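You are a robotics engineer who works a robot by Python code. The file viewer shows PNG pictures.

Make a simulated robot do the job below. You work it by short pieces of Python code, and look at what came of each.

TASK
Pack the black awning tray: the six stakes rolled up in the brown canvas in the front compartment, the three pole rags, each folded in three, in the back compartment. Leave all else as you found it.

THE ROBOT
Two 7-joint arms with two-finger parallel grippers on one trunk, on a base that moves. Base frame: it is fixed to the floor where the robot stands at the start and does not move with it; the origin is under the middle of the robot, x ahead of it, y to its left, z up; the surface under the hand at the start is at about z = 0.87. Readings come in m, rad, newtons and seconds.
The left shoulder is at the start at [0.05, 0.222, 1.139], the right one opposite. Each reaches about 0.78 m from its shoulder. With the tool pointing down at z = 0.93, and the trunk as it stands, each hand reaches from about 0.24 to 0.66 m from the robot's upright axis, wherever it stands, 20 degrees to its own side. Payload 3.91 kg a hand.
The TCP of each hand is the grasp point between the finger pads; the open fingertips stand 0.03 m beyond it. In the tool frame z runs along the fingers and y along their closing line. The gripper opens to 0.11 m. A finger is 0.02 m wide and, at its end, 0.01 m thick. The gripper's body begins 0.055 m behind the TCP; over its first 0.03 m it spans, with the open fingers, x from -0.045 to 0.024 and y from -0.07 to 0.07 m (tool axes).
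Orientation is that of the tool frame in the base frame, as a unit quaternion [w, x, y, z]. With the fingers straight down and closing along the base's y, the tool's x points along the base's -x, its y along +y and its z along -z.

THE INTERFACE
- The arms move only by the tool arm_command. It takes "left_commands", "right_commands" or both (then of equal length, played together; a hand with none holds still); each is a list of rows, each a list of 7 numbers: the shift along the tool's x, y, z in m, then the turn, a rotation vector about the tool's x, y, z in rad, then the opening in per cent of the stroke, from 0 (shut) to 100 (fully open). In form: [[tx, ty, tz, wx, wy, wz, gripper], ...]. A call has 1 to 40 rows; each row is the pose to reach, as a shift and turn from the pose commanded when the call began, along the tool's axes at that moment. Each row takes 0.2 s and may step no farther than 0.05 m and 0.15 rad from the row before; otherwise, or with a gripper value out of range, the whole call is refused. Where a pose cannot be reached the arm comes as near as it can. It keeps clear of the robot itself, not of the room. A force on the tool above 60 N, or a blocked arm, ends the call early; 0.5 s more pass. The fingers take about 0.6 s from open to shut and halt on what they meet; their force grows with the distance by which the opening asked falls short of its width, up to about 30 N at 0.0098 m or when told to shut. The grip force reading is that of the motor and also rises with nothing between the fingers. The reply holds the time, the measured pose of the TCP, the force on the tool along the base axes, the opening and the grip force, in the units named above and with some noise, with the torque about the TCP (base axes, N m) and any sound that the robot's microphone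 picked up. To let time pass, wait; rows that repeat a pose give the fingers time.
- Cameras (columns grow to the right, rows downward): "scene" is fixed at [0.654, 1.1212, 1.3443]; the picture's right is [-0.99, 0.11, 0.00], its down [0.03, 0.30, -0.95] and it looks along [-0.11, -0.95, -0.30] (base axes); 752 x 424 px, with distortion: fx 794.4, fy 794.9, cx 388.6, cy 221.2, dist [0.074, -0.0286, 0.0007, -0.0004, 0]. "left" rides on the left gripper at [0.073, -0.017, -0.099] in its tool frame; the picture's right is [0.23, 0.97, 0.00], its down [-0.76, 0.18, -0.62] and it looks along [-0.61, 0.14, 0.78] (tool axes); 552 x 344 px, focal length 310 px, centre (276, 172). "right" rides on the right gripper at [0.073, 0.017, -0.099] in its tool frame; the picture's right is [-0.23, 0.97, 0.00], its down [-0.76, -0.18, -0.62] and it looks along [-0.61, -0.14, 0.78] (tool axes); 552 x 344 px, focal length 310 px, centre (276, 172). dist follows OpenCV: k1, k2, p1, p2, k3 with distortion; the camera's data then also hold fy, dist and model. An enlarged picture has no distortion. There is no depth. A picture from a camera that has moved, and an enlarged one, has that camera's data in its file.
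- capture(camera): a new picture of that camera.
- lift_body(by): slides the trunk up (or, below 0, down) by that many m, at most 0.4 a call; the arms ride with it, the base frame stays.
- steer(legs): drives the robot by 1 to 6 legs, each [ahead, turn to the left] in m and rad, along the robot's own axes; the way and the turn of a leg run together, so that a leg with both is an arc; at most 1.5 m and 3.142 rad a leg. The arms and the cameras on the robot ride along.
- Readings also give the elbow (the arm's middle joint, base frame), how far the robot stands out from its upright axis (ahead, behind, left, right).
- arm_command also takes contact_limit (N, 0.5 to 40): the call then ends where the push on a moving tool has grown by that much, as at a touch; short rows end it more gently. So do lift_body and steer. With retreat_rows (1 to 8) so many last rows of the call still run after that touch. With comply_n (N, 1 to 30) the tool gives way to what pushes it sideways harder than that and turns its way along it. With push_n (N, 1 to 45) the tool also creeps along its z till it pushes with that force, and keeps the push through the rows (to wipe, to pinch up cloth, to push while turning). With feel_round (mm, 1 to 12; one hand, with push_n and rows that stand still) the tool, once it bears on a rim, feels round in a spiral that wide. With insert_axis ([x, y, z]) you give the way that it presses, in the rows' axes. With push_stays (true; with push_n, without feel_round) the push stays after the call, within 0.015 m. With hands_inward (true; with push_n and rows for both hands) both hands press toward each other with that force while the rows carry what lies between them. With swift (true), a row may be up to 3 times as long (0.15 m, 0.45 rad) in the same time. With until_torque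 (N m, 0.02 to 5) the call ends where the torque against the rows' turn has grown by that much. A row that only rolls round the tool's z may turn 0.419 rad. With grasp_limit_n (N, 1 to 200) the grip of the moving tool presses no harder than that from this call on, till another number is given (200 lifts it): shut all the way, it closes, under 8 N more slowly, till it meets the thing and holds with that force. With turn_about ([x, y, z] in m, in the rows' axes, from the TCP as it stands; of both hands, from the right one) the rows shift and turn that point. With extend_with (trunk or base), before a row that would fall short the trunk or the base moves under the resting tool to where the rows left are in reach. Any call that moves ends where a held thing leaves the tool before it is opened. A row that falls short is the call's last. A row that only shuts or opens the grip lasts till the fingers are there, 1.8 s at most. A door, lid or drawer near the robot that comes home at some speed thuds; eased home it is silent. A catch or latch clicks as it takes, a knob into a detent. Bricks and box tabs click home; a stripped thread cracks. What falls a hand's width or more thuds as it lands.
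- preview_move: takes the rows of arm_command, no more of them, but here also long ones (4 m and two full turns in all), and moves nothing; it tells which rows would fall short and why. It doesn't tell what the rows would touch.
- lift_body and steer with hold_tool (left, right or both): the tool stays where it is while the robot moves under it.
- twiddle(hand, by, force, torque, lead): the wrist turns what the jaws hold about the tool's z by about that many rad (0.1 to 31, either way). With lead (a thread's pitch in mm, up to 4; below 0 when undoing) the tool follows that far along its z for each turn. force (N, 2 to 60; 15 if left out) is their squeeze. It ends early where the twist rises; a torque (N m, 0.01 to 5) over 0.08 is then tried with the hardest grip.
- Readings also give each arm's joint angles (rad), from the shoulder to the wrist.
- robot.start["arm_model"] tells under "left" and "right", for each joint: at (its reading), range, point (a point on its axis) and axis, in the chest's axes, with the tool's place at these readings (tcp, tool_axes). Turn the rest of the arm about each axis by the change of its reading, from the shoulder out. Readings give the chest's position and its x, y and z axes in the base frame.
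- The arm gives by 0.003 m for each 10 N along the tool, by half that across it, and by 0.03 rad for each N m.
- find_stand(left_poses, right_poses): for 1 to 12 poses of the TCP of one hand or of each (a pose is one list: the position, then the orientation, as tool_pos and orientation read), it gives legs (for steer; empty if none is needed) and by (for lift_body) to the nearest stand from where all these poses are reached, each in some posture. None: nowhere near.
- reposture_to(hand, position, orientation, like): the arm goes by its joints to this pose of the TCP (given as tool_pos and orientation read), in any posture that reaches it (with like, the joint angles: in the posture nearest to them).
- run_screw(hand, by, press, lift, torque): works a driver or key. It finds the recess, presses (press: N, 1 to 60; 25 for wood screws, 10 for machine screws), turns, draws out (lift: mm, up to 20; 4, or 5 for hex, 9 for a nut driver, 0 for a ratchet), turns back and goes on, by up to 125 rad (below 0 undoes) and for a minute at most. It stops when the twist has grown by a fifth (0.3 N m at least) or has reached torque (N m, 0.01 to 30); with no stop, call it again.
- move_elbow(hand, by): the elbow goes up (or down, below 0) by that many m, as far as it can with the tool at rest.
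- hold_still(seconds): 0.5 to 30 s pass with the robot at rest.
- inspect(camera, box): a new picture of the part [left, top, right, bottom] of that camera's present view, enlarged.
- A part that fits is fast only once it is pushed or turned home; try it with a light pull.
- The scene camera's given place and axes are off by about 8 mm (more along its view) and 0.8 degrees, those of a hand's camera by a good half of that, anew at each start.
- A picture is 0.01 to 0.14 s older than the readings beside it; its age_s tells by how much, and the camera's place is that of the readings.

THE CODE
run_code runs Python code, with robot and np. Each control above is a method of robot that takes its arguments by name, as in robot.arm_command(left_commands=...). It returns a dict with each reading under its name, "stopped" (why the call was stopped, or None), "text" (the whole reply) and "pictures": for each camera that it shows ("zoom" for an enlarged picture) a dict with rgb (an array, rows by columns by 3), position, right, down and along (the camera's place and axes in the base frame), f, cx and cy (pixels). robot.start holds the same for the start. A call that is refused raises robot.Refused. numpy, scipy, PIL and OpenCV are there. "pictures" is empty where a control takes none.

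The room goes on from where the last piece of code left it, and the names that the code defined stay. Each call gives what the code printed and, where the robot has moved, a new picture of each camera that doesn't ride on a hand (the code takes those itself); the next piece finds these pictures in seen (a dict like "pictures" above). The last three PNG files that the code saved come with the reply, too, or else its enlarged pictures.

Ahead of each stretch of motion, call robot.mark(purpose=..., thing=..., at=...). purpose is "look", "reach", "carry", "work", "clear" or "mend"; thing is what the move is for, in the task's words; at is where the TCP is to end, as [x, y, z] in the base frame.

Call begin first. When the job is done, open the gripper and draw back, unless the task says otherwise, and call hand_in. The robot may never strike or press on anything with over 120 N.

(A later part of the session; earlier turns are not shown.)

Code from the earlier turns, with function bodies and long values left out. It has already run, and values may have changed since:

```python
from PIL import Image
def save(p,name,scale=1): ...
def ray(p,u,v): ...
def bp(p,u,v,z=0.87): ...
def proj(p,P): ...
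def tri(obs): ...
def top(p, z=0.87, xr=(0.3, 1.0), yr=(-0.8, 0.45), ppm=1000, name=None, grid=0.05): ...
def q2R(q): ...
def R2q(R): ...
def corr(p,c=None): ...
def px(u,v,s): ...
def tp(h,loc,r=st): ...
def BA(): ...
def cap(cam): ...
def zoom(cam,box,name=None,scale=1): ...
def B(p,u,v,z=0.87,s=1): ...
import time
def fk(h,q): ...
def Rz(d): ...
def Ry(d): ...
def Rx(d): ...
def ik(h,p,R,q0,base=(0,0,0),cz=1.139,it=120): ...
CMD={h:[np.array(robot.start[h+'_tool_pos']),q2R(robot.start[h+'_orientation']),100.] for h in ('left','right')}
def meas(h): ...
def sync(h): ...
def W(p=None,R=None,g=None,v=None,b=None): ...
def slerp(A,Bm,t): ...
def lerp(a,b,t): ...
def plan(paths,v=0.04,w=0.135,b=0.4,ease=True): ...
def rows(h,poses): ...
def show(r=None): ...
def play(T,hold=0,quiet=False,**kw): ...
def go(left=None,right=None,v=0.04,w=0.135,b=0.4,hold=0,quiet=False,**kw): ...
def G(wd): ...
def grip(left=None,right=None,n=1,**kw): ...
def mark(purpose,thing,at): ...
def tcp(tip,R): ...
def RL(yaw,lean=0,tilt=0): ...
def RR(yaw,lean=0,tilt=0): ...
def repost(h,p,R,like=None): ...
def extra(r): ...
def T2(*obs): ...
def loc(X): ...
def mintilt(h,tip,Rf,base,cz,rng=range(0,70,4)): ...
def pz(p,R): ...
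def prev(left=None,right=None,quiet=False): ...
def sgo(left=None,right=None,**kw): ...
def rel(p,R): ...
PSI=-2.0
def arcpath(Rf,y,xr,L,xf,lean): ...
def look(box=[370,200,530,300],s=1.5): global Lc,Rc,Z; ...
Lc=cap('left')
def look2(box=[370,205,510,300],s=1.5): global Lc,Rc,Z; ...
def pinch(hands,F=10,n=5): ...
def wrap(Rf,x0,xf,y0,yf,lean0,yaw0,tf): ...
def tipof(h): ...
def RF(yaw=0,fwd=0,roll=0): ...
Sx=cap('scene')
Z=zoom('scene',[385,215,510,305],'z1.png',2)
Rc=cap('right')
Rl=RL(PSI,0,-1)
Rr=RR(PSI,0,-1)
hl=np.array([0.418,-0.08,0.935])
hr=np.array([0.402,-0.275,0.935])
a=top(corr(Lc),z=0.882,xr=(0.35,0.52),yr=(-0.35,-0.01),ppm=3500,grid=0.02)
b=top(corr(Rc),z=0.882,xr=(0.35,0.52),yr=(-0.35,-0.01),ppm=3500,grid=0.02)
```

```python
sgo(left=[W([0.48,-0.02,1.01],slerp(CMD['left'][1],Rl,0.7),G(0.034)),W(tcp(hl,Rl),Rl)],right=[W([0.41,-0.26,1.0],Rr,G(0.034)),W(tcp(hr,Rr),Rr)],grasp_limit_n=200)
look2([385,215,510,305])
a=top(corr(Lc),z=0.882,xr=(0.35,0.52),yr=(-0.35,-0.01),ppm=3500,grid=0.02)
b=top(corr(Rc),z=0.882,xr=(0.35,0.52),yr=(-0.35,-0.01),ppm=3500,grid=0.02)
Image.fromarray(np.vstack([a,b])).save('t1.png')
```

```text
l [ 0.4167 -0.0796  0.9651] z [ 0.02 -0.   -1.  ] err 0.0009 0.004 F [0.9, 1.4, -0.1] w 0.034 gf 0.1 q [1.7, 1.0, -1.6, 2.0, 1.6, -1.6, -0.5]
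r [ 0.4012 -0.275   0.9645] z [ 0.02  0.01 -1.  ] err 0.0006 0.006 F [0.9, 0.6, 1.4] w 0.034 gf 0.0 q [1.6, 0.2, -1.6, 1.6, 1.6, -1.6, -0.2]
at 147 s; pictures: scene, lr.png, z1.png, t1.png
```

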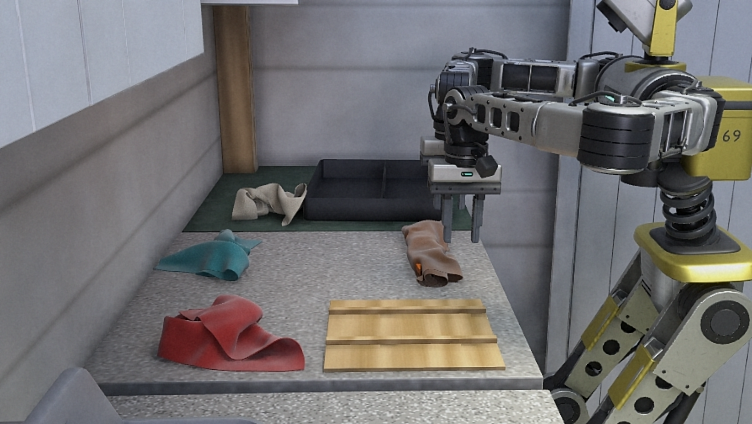

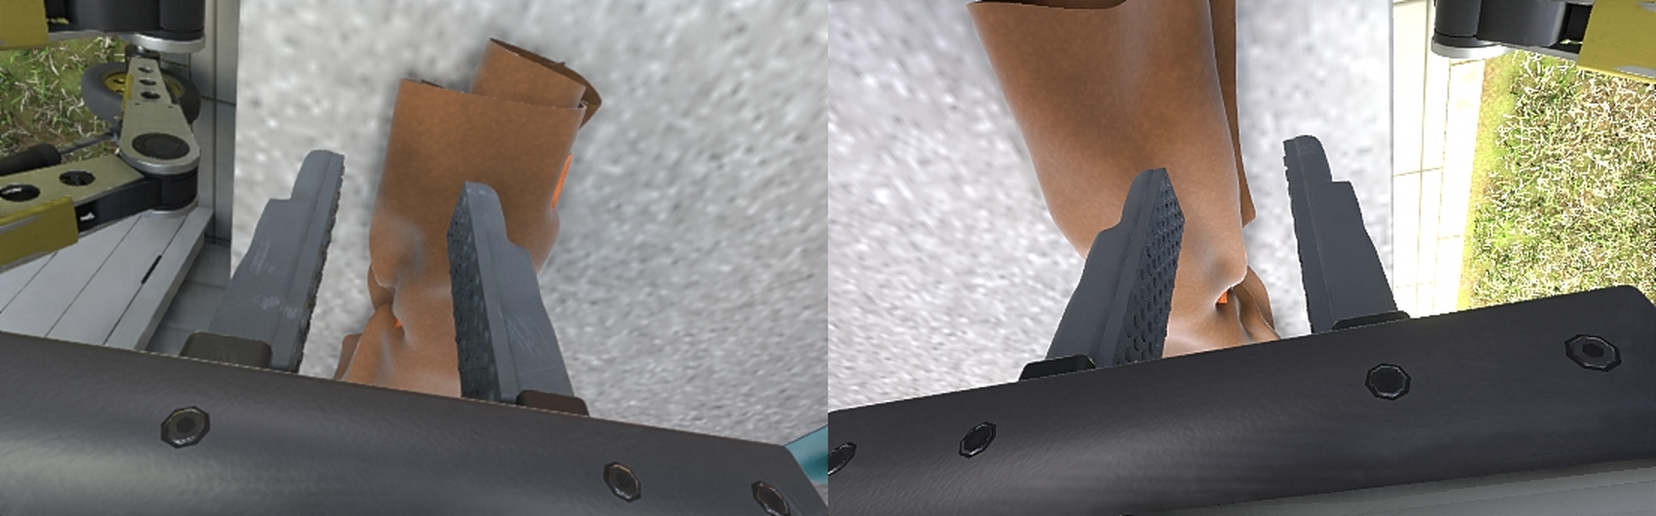

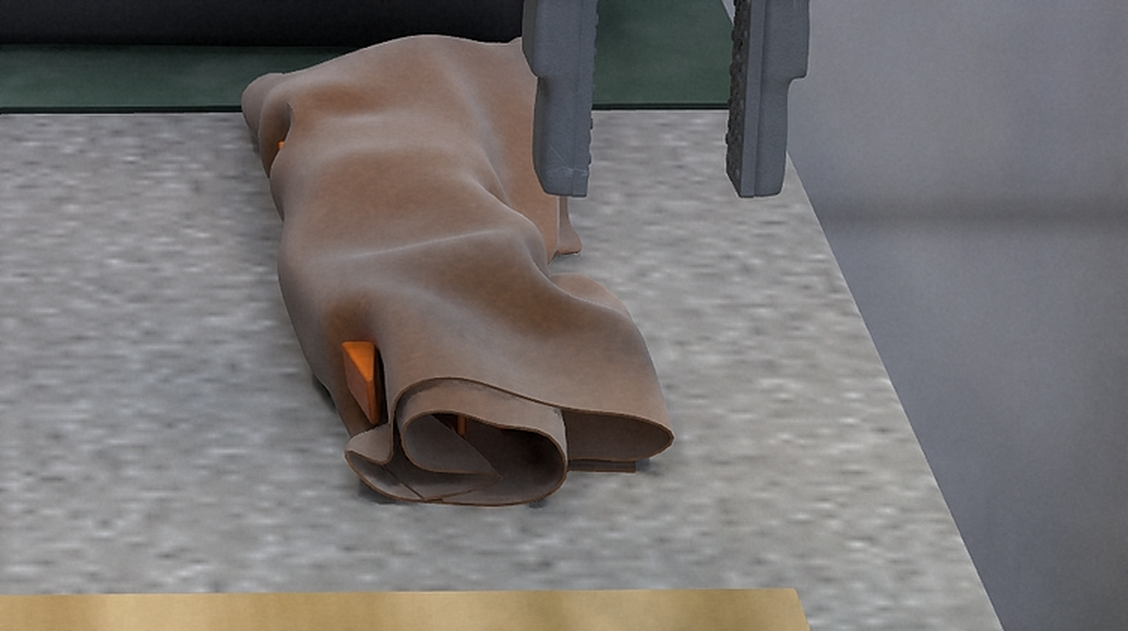

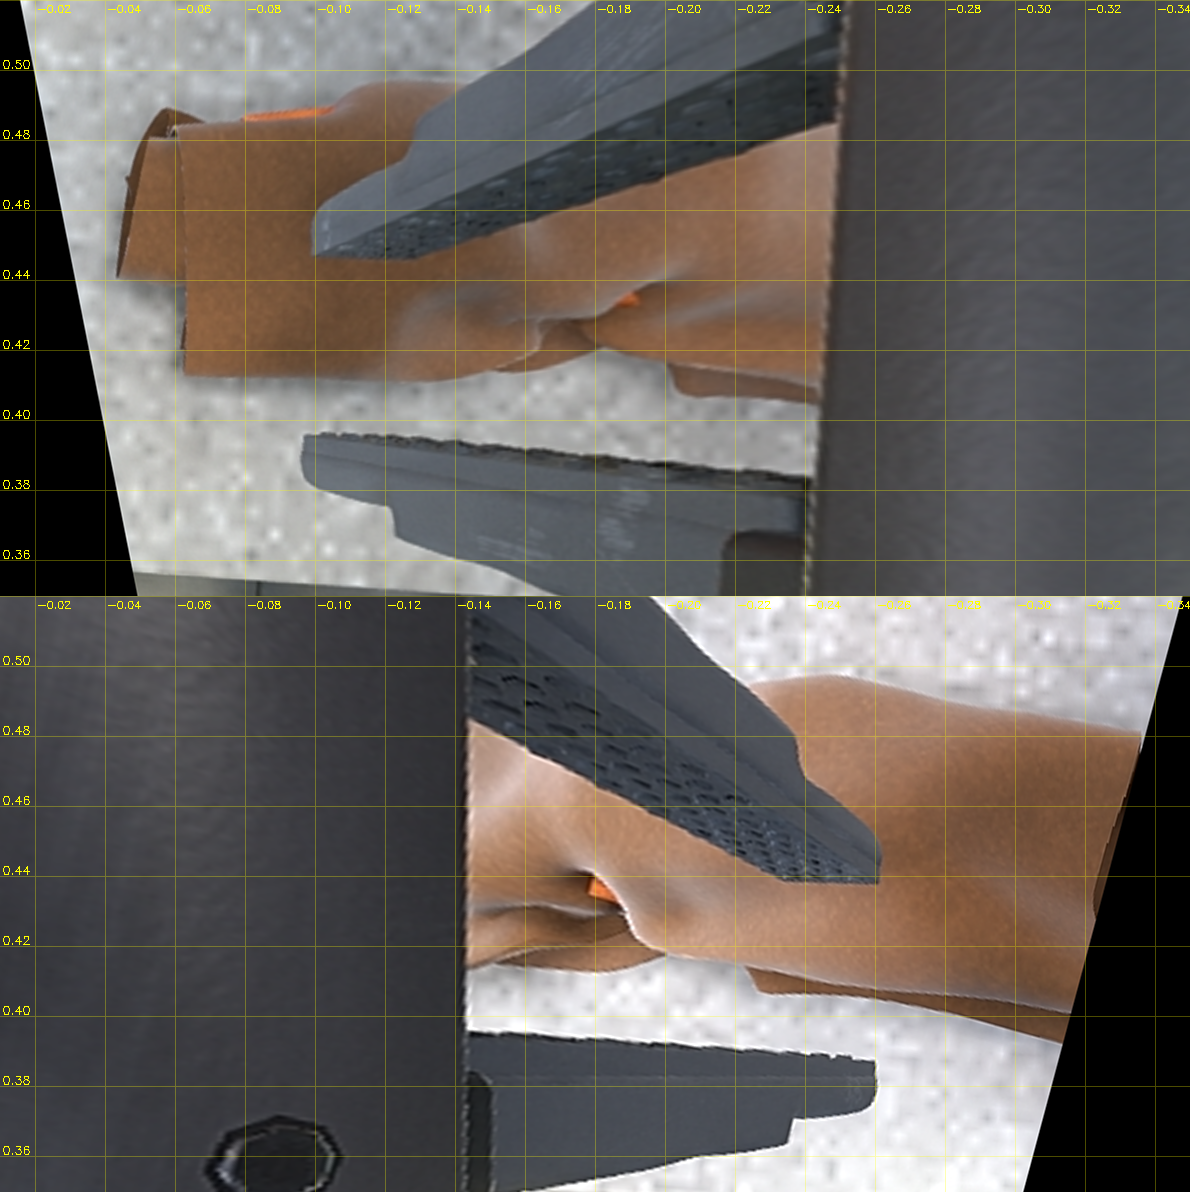

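```python
tl=np.array([0.4165,-0.080,0.873]);tr=np.array([0.4045,-0.290,0.8725])
mark('mend','brown canvas',tcp(tl,Rl))
sgo(left=[W(tcp(tl+[0,0,0.03],Rl),None,G(0.028),v=0.025),W(tcp(tl,Rl),v=0.012)],right=[W(tcp(tr+[0,0,0.03],Rr),None,G(0.029),v=0.025),W(tcp(tr,Rr),v=0.012)],quiet=True)
def pinch(hands,F=10,n=5):
    p0={h:tuple(CMD[h]) for h in hands}
    r=play({h:[p0[h]]*n+[(p0[h][0],p0[h][1],0)] for h in hands},push_n=F,quiet=True)
    for h in hands:
        p,R=meas(h);f=np.array(r[h+'_wrist_force'])
        CMD[h][0]=p+R[:,2]*0.0008*max(0,-f@R[:,2])
    show(r);return r
pinch(['left','right'],F=6,n=3)
look2([385,215,510,305])
```

```text
l [ 0.4164 -0.08    0.9034] z [ 0.02 -0.   -1.  ] err 0.0036 0.004 F [-0.1, 0.8, 4.5] w 0.0018 gf 30.2 q [1.5, 1.0, -1.7, 2.0, 1.5, -1.4, -0.4]
r [ 0.4039 -0.29    0.9035] z [ 0.01 -0.   -1.  ] err 0.0040 0.004 F [0.8, -0.1, 5.0] w 0.0015 gf 30.4 q [1.5, 0.2, -1.6, 1.6, 1.5, -1.5, -0.2]
at 153 s; pictures: scene, lr.png, z1.png
```

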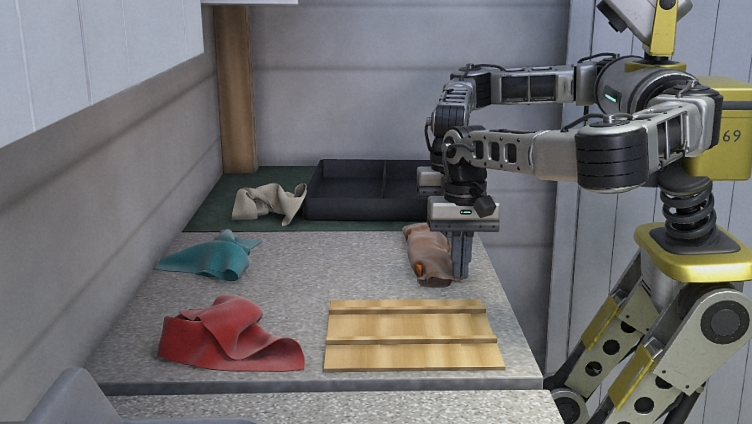

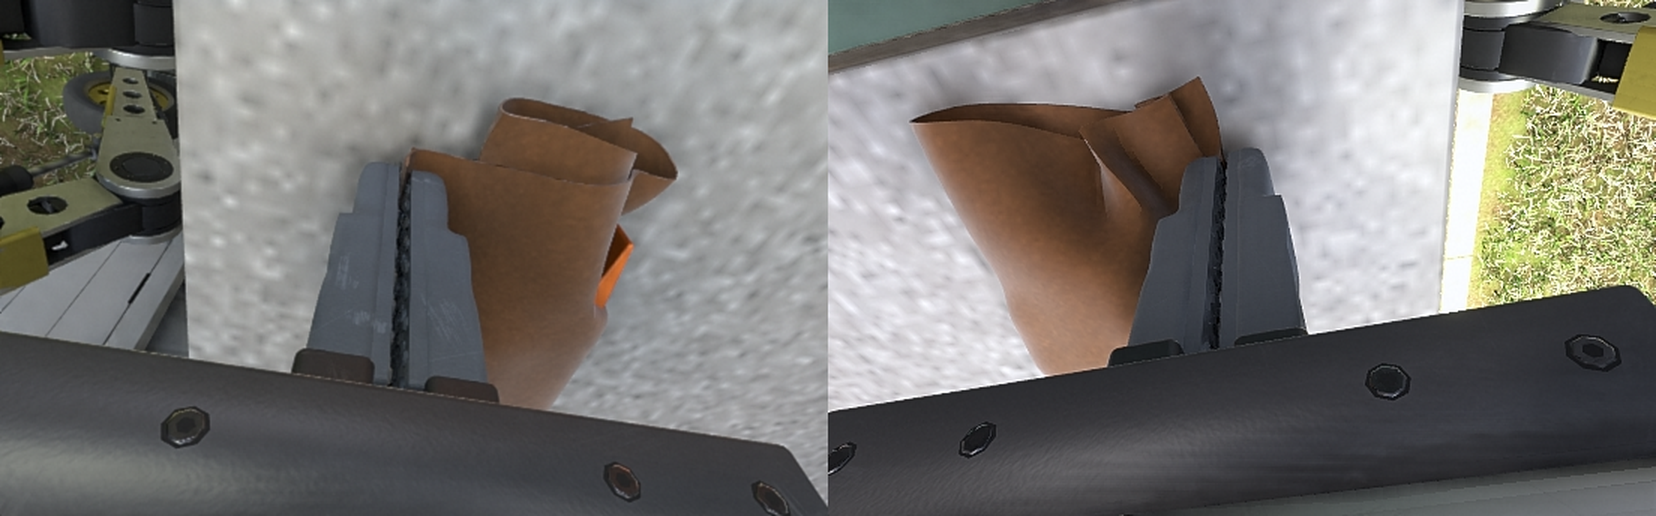

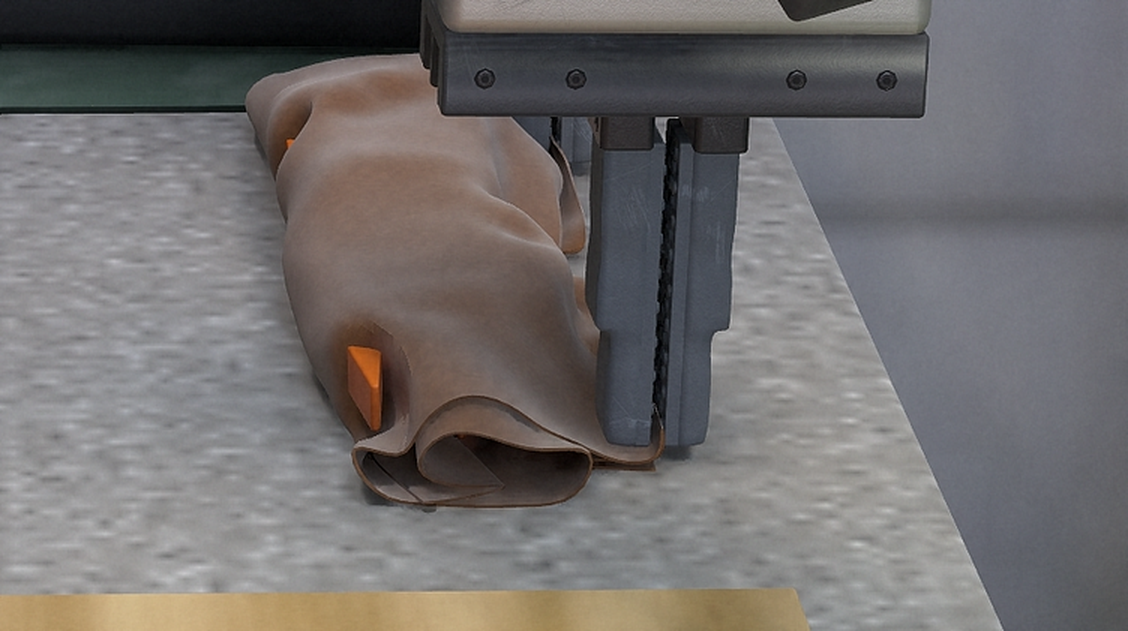

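```python
Rl=RL(PSI,0,0);Rr=RR(PSI,4,0)
mark('mend','brown canvas',tcp([0.49,-0.08,0.955],Rl))
sgo(left=[W(tcp([0.420,-0.08,0.91],Rl),Rl,v=0.015),W(tcp([0.45,-0.08,0.945],Rl),v=0.015),W(tcp([0.485,-0.08,0.955],Rl),v=0.015)],right=[W(tcp([0.408,-0.29,0.91],Rr),Rr,v=0.015),W(tcp([0.442,-0.29,0.945],Rr),v=0.015),W(tcp([0.48,-0.29,0.955],Rr),v=0.015)])
look2([365,190,510,305])
```

```text
l [ 0.4841 -0.0793  0.9867] z [ 0. -0. -1.] err 0.0020 0.003 F [-3.1, 0.6, -1.2] w 0.0018 gf 29.7 q [1.7, 0.9, -1.6, 1.7, 1.7, -1.6, -0.6]
r [ 0.4803 -0.2918  0.9875] z [ 0.    0.07 -1.  ] err 0.0026 0.002 F [-2.4, 0.6, 0.4] w 0.0015 gf 29.9 q [1.6, 0.1, -1.5, 1.3, 1.6, -1.6, -0.5]
at 157 s; pictures: scene, lr.png, z1.png
```

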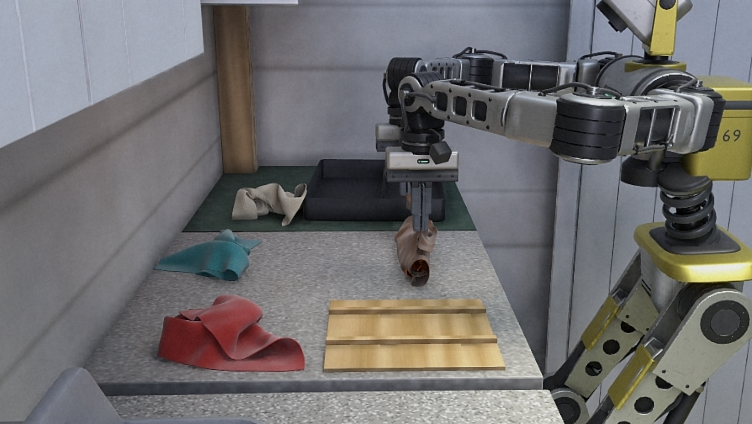

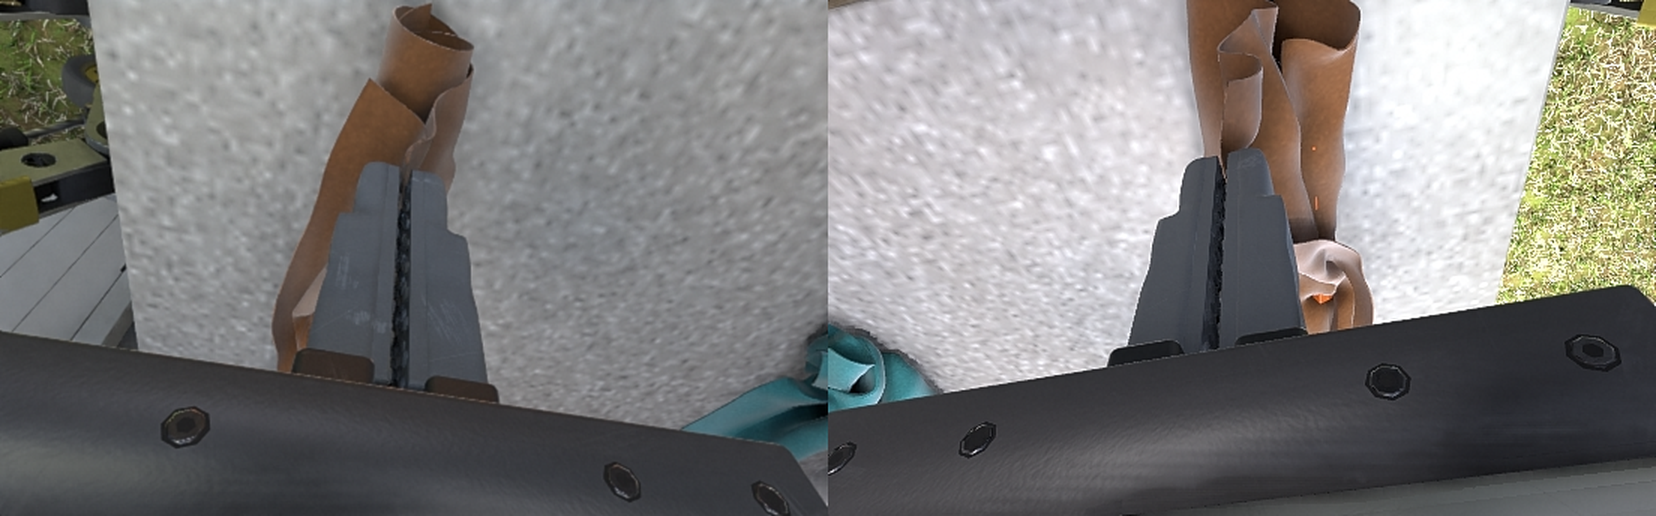

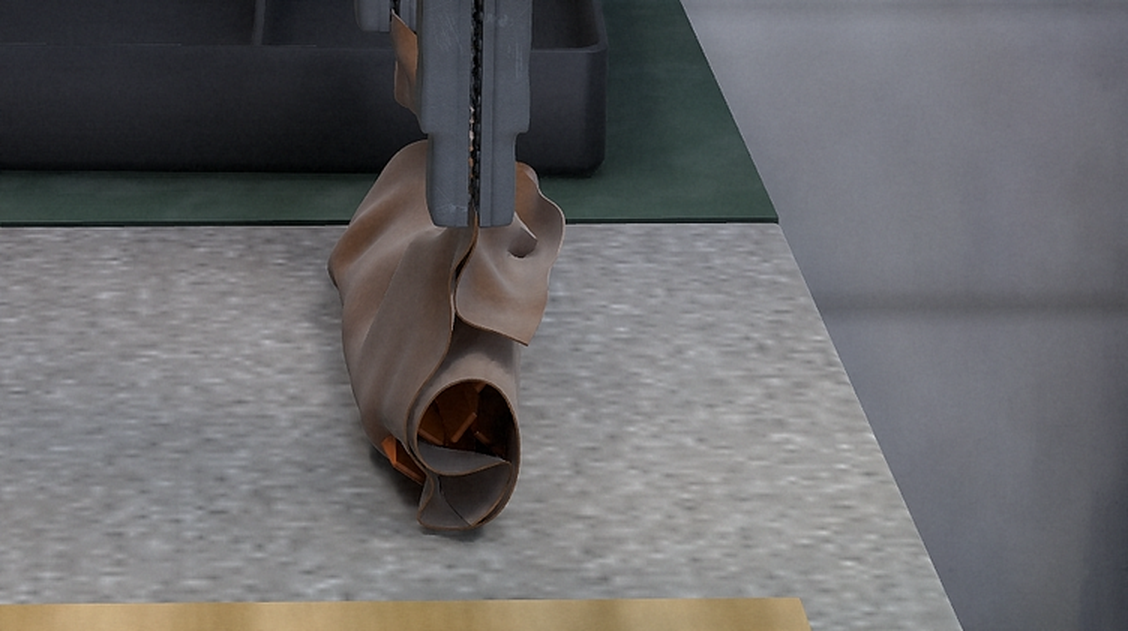

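```python
zoom('scene',[385,205,460,295],'z1.png',2)
zoom('right',[230,110,400,235],'r.png',2)
zoom('left',[130,100,330,260],'l.png',2)
```

```text
at 157 s; pictures: z1.png, r.png, l.png
```

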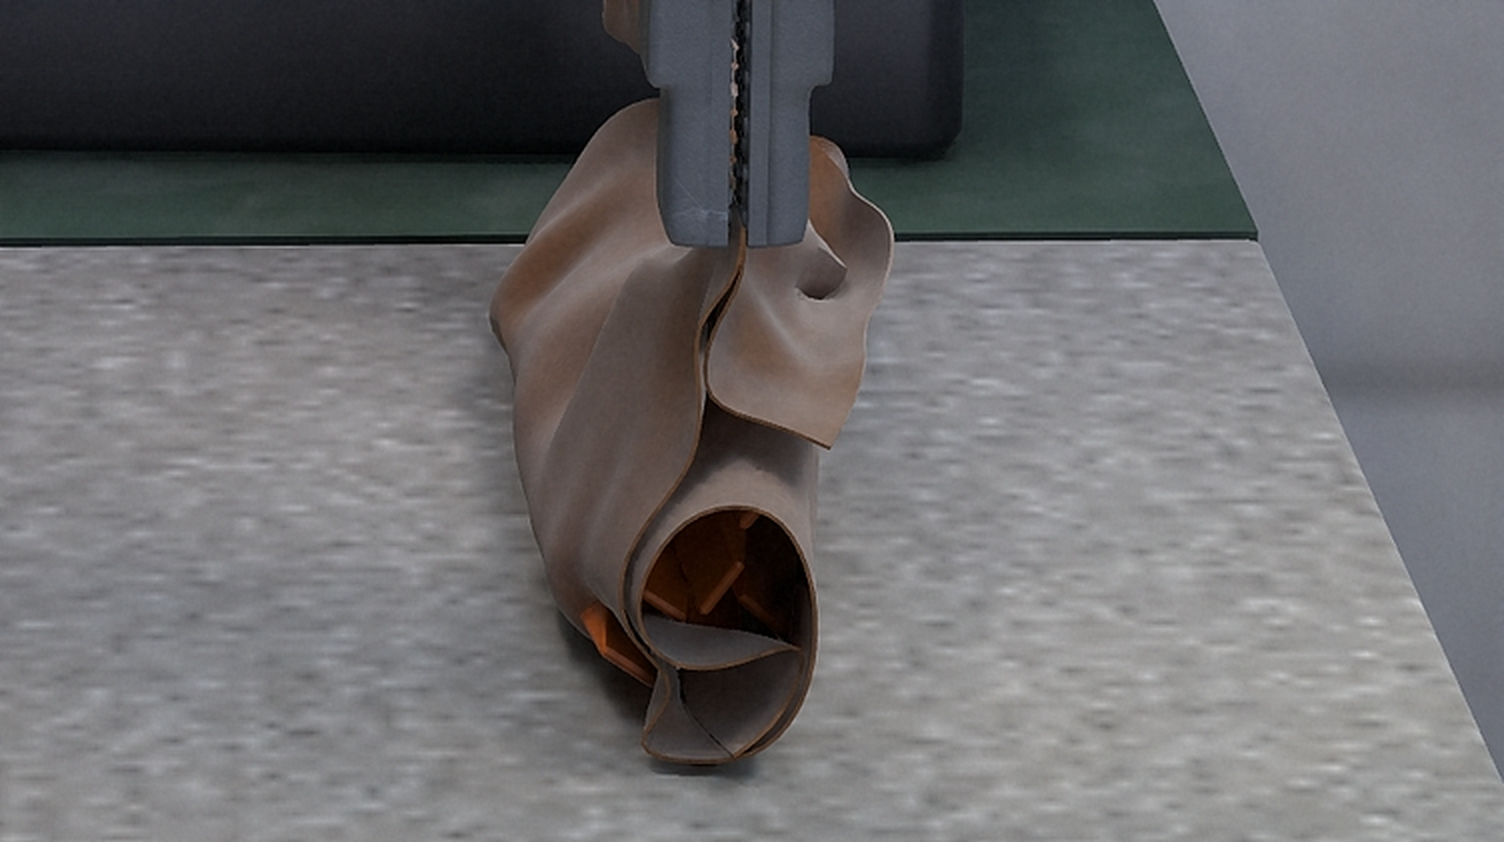

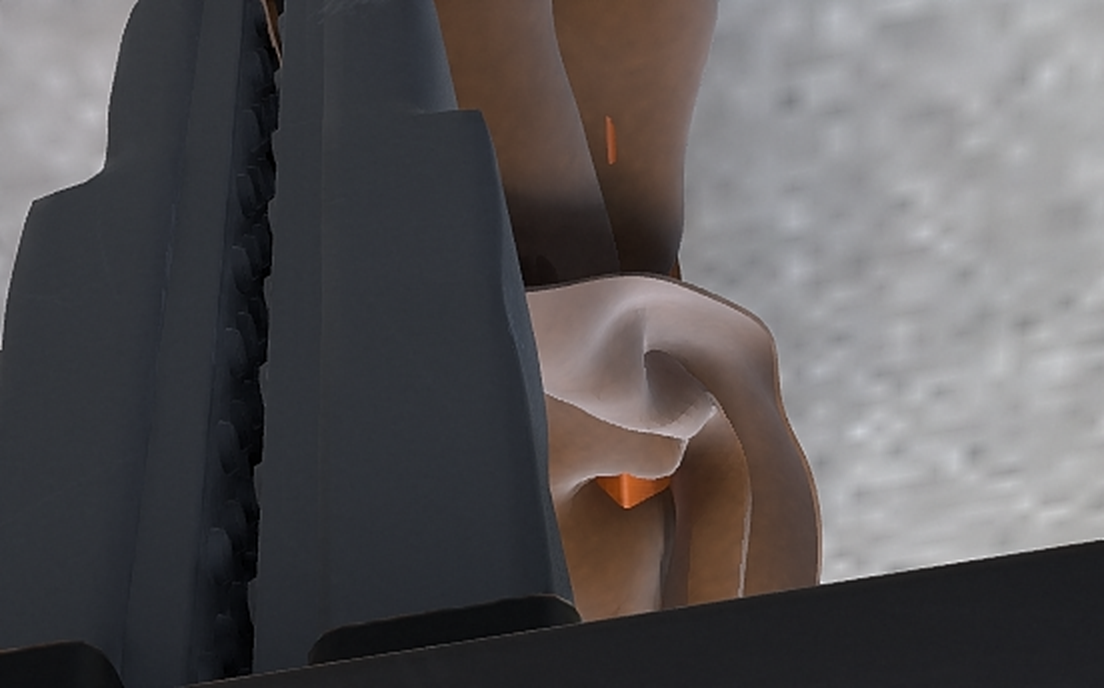

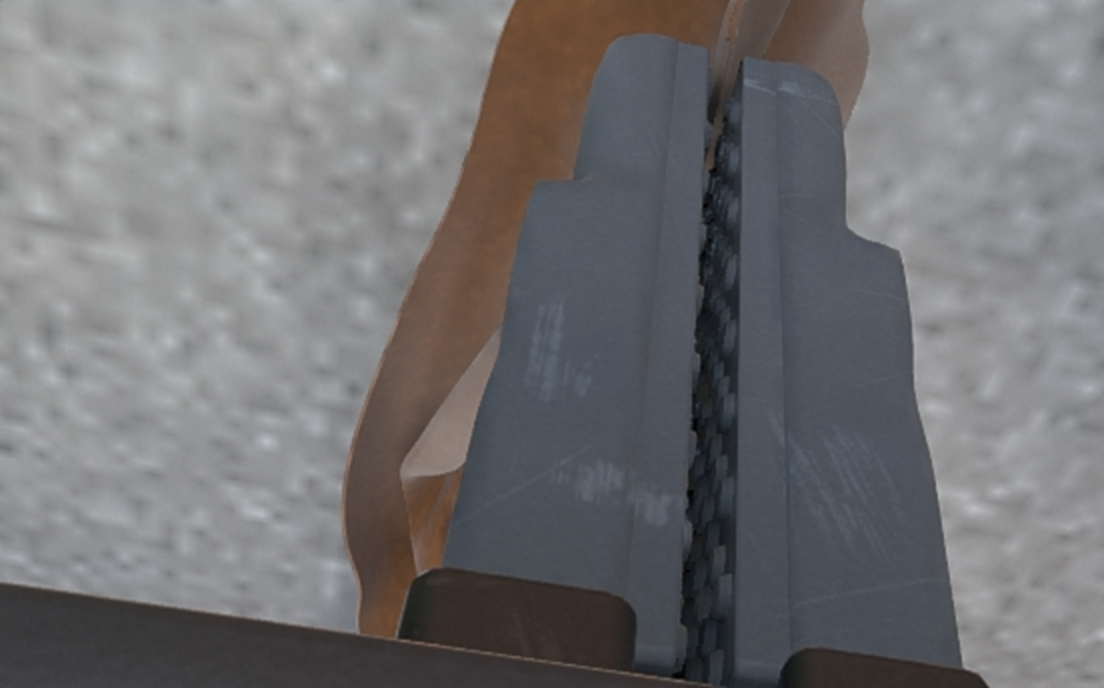

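```python
sync('left');sync('right')
mark('mend','brown canvas',tcp([0.485,-0.078,0.985],Rl))
sgo(left=[W(tcp([0.485,-0.077,0.985],Rl),Rl,v=0.015)],right=[W(tcp([0.48,-0.292,0.985],Rr),Rr,v=0.015)])
look2([365,180,510,300])
time.sleep(2)
zoom('scene',[365,180,510,300],'z2.png',1.5)
```

```text
l [ 0.4848 -0.0775  1.0153] z [-0.  0. -1.] err 0.0006 0.005 F [-0.7, 0.3, -3.5] w 0.0018 gf 30.3 q [1.7, 0.9, -1.6, 1.7, 1.7, -1.7, -0.7]
r [ 0.4799 -0.2944  1.0152] z [ 0.    0.07 -1.  ] err 0.0004 0.004 F [-0.3, 0.2, -2.3] w 0.0015 gf 30.4 q [1.7, 0.1, -1.5, 1.3, 1.7, -1.6, -0.5]
at 159 s; pictures: scene, lr.png, z1.png, z2.png
```

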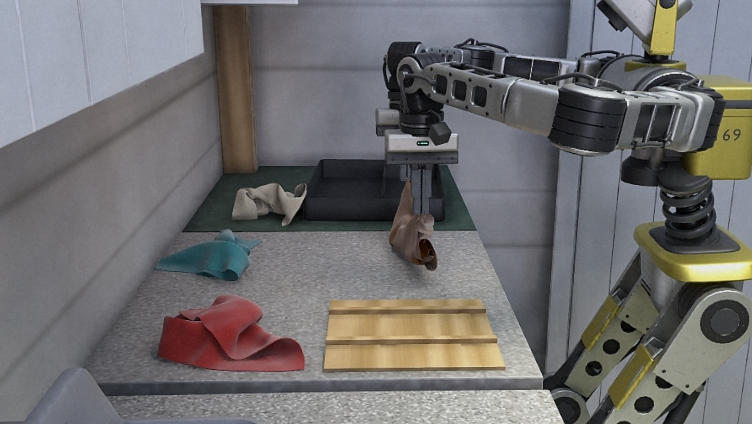

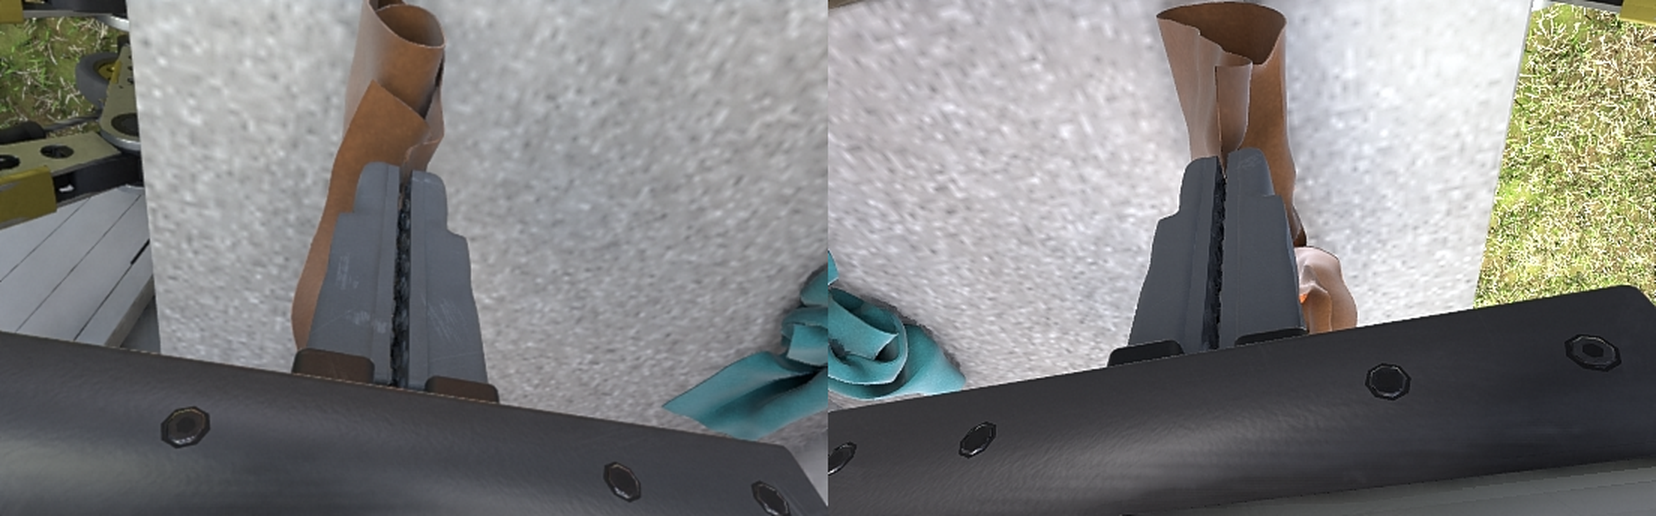

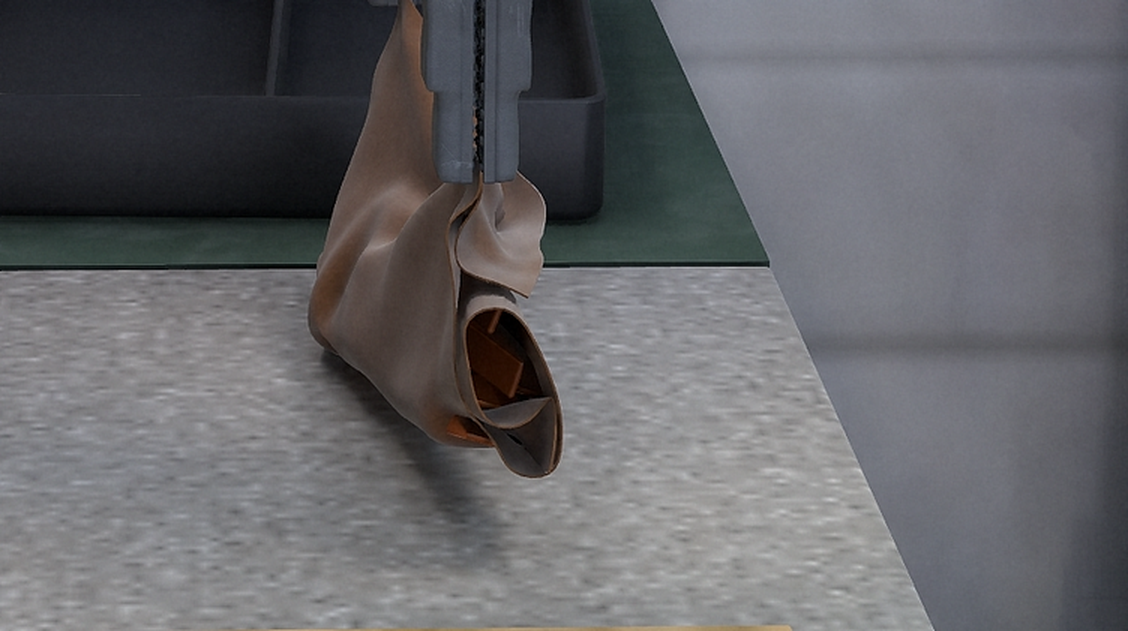

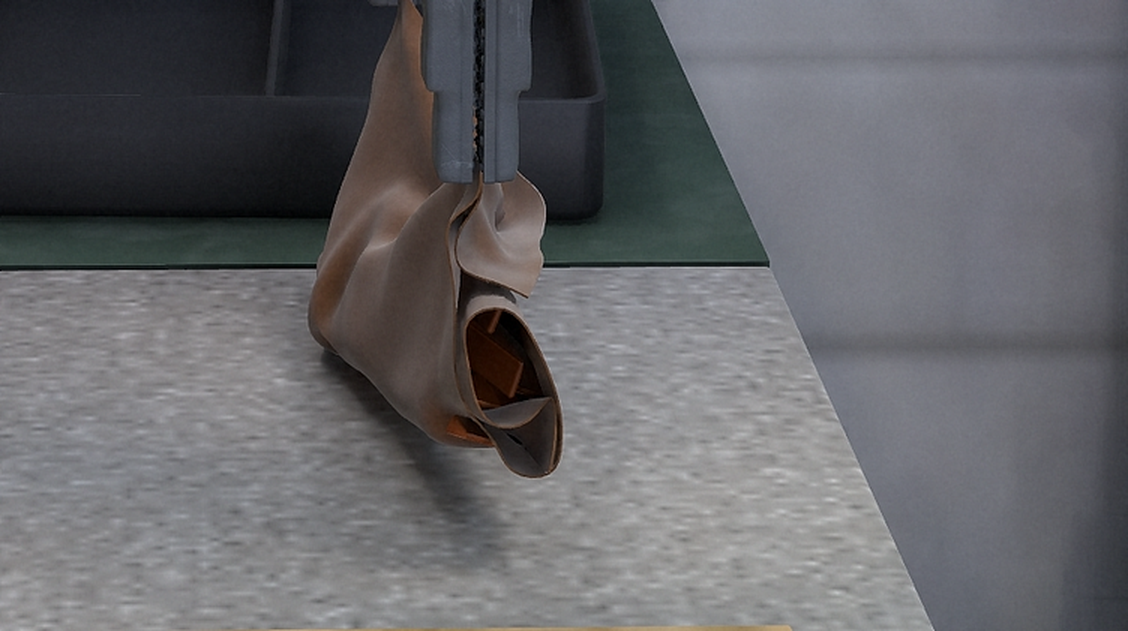

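```python
mark('mend','stakes',tcp([0.50,-0.14,1.08],Rl))
grip(right=G(0.03),quiet=True)
Rr=RR(PSI,5,0)
sgo(left=[W(tcp([0.492,-0.095,1.02],Rl),Rl,v=0.02),W(tcp([0.505,-0.135,1.07],Rl),v=0.02)],right=[W(tcp([0.48,-0.34,1.01],Rr),Rr,G(0.06),v=0.03),W(tcp([0.49,-0.385,0.975],Rr),None,G(0.09),v=0.03)])
look2([310,130,530,300])
```

```text
l [ 0.5053 -0.1355  1.1003] z [-0.  0. -1.] err 0.0007 0.005 F [-0.9, 1.3, -3.1] w 0.0018 gf 30.4 q [1.9, 0.6, -1.5, 1.4, 1.8, -1.8, -0.6]
r [ 0.4897 -0.3883  1.0052] z [ 0.01  0.09 -1.  ] err 0.0008 0.004 F [-1.3, 1.0, 0.6] w 0.0895 gf 0.1 q [1.6, 0.4, -1.5, 1.4, 1.7, -1.6, -0.6]
at 162 s; pictures: scene, lr.png, z1.png
```

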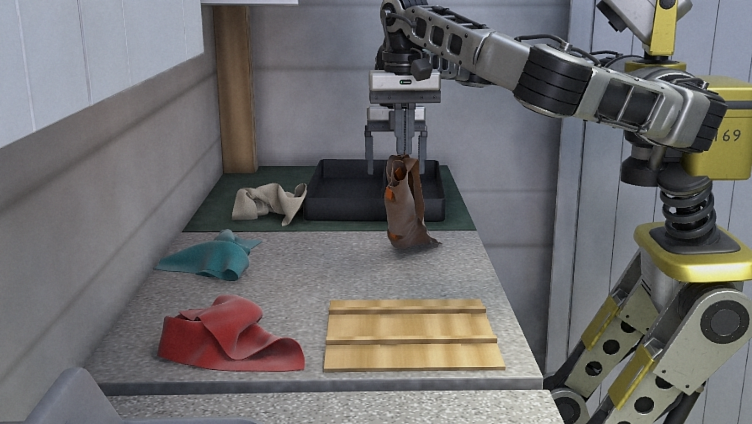

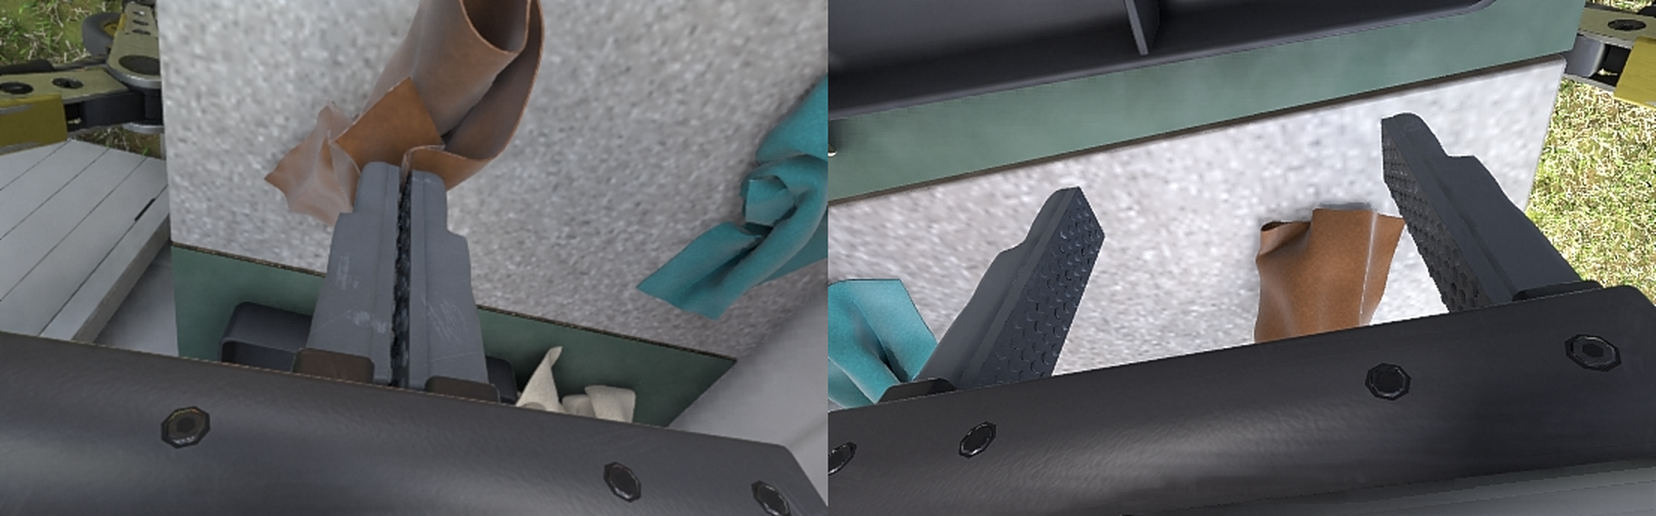

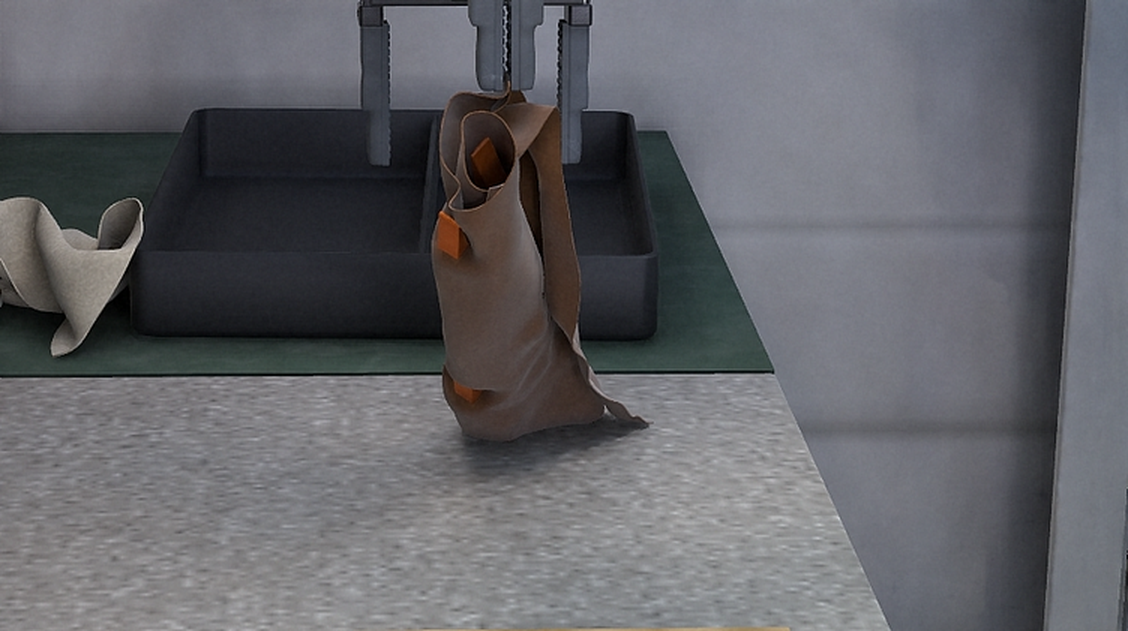

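```python
sgo(left=[W(tcp([0.51,-0.165,1.125],Rl),v=0.015)])
look2([310,100,530,290])
```

```text
l [ 0.5105 -0.1652  1.1553] z [-0.  0. -1.] err 0.0006 0.005 F [-1.2, 1.4, -3.5] w 0.0018 gf 30.2 q [2.0, 0.5, -1.6, 1.3, 1.9, -1.9, -0.7]
r [ 0.4896 -0.3881  1.0054] z [ 0.    0.09 -1.  ] err 0.0008 0.003 F [-0.8, 0.6, 0.6] w 0.0895 gf 0.0 q [1.6, 0.4, -1.5, 1.4, 1.7, -1.6, -0.6]
at 165 s; pictures: scene, lr.png, z1.png
```

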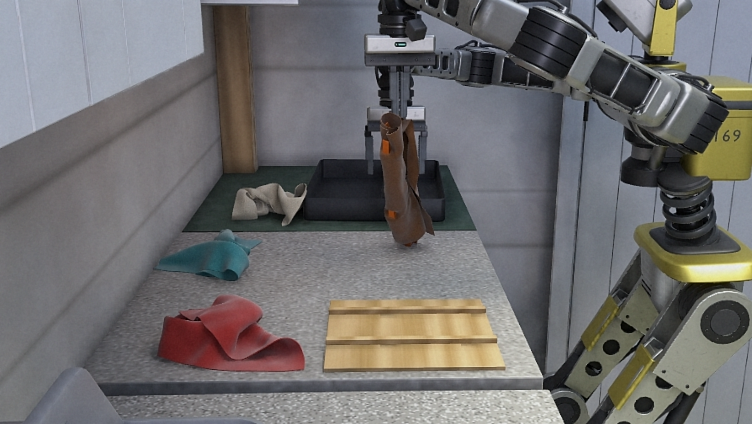

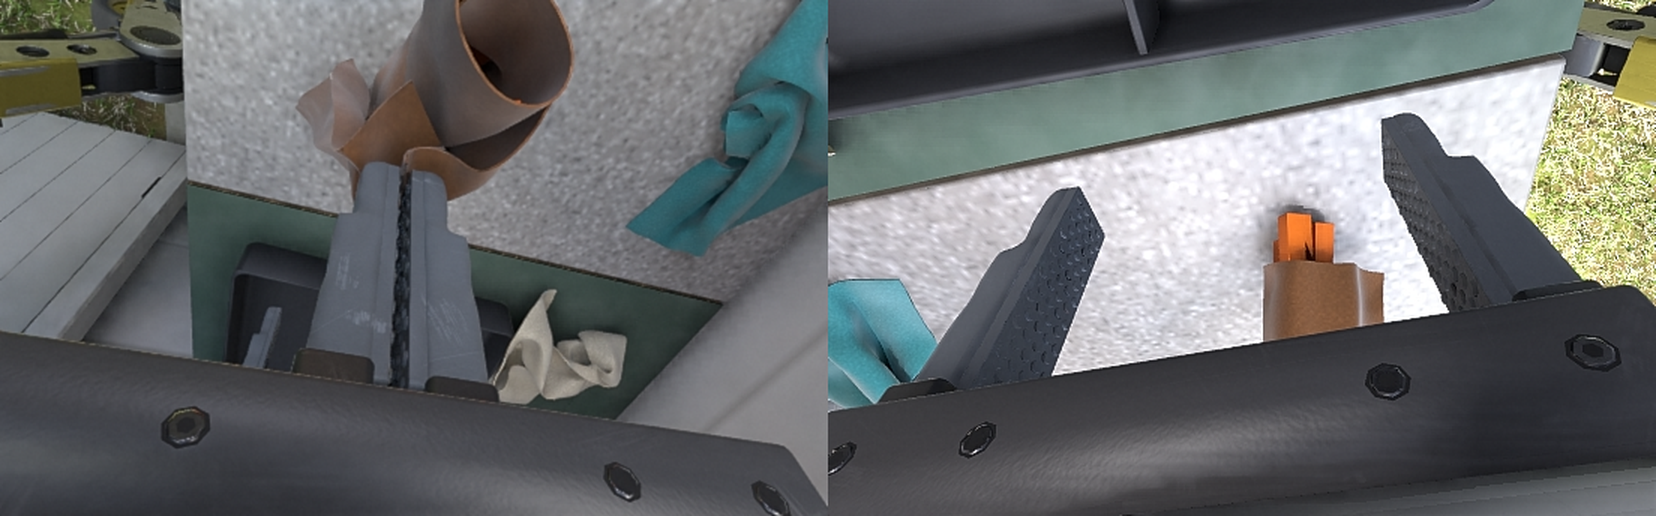

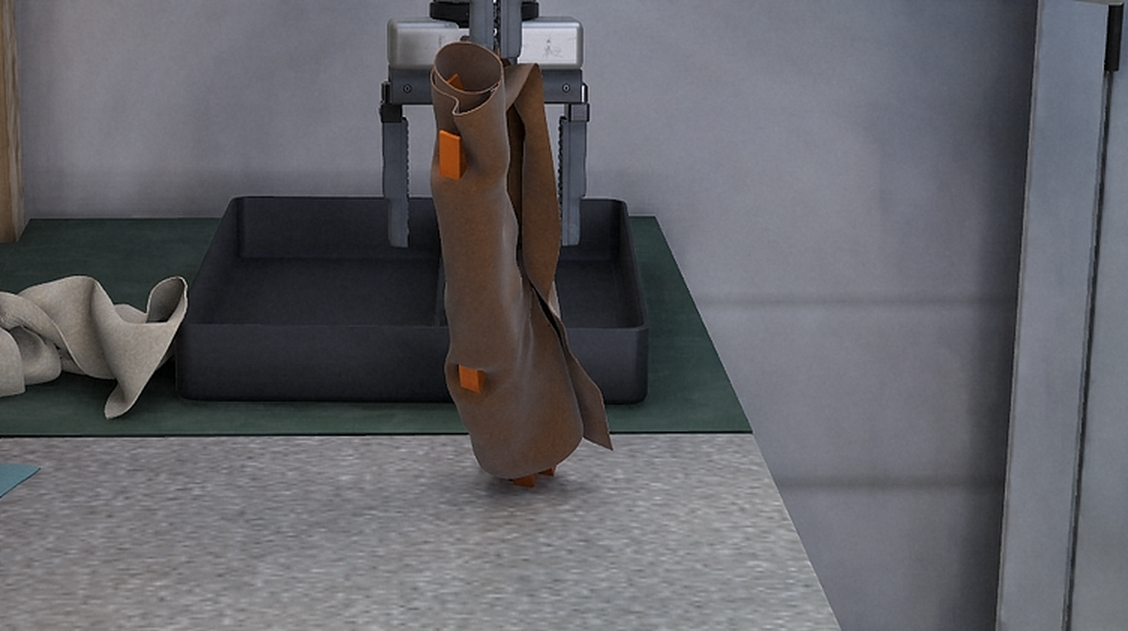

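```python
Rl=RL(PSI,0,-28)
mark('mend','stakes',tcp([0.52,-0.085,1.235],Rl))
sgo(left=[W(tcp([0.52,-0.085,1.235],Rl),Rl,v=0.018)])
look2([290,40,560,290])
```

```text
l [ 0.5069 -0.0843  1.2621] z [ 0.47 -0.01 -0.88] err 0.0012 0.004 F [-1.3, 1.2, -2.4] w 0.0018 gf 29.8 q [2.3, 0.8, -1.6, 1.5, 1.7, -1.8, -0.7]
r [ 0.4895 -0.3881  1.0053] z [ 0.    0.09 -1.  ] err 0.0008 0.003 F [-0.7, 0.0, 1.9] w 0.0895 gf 0.1 q [1.6, 0.4, -1.5, 1.4, 1.7, -1.6, -0.6]
at 170 s; pictures: scene, lr.png, z1.png
```

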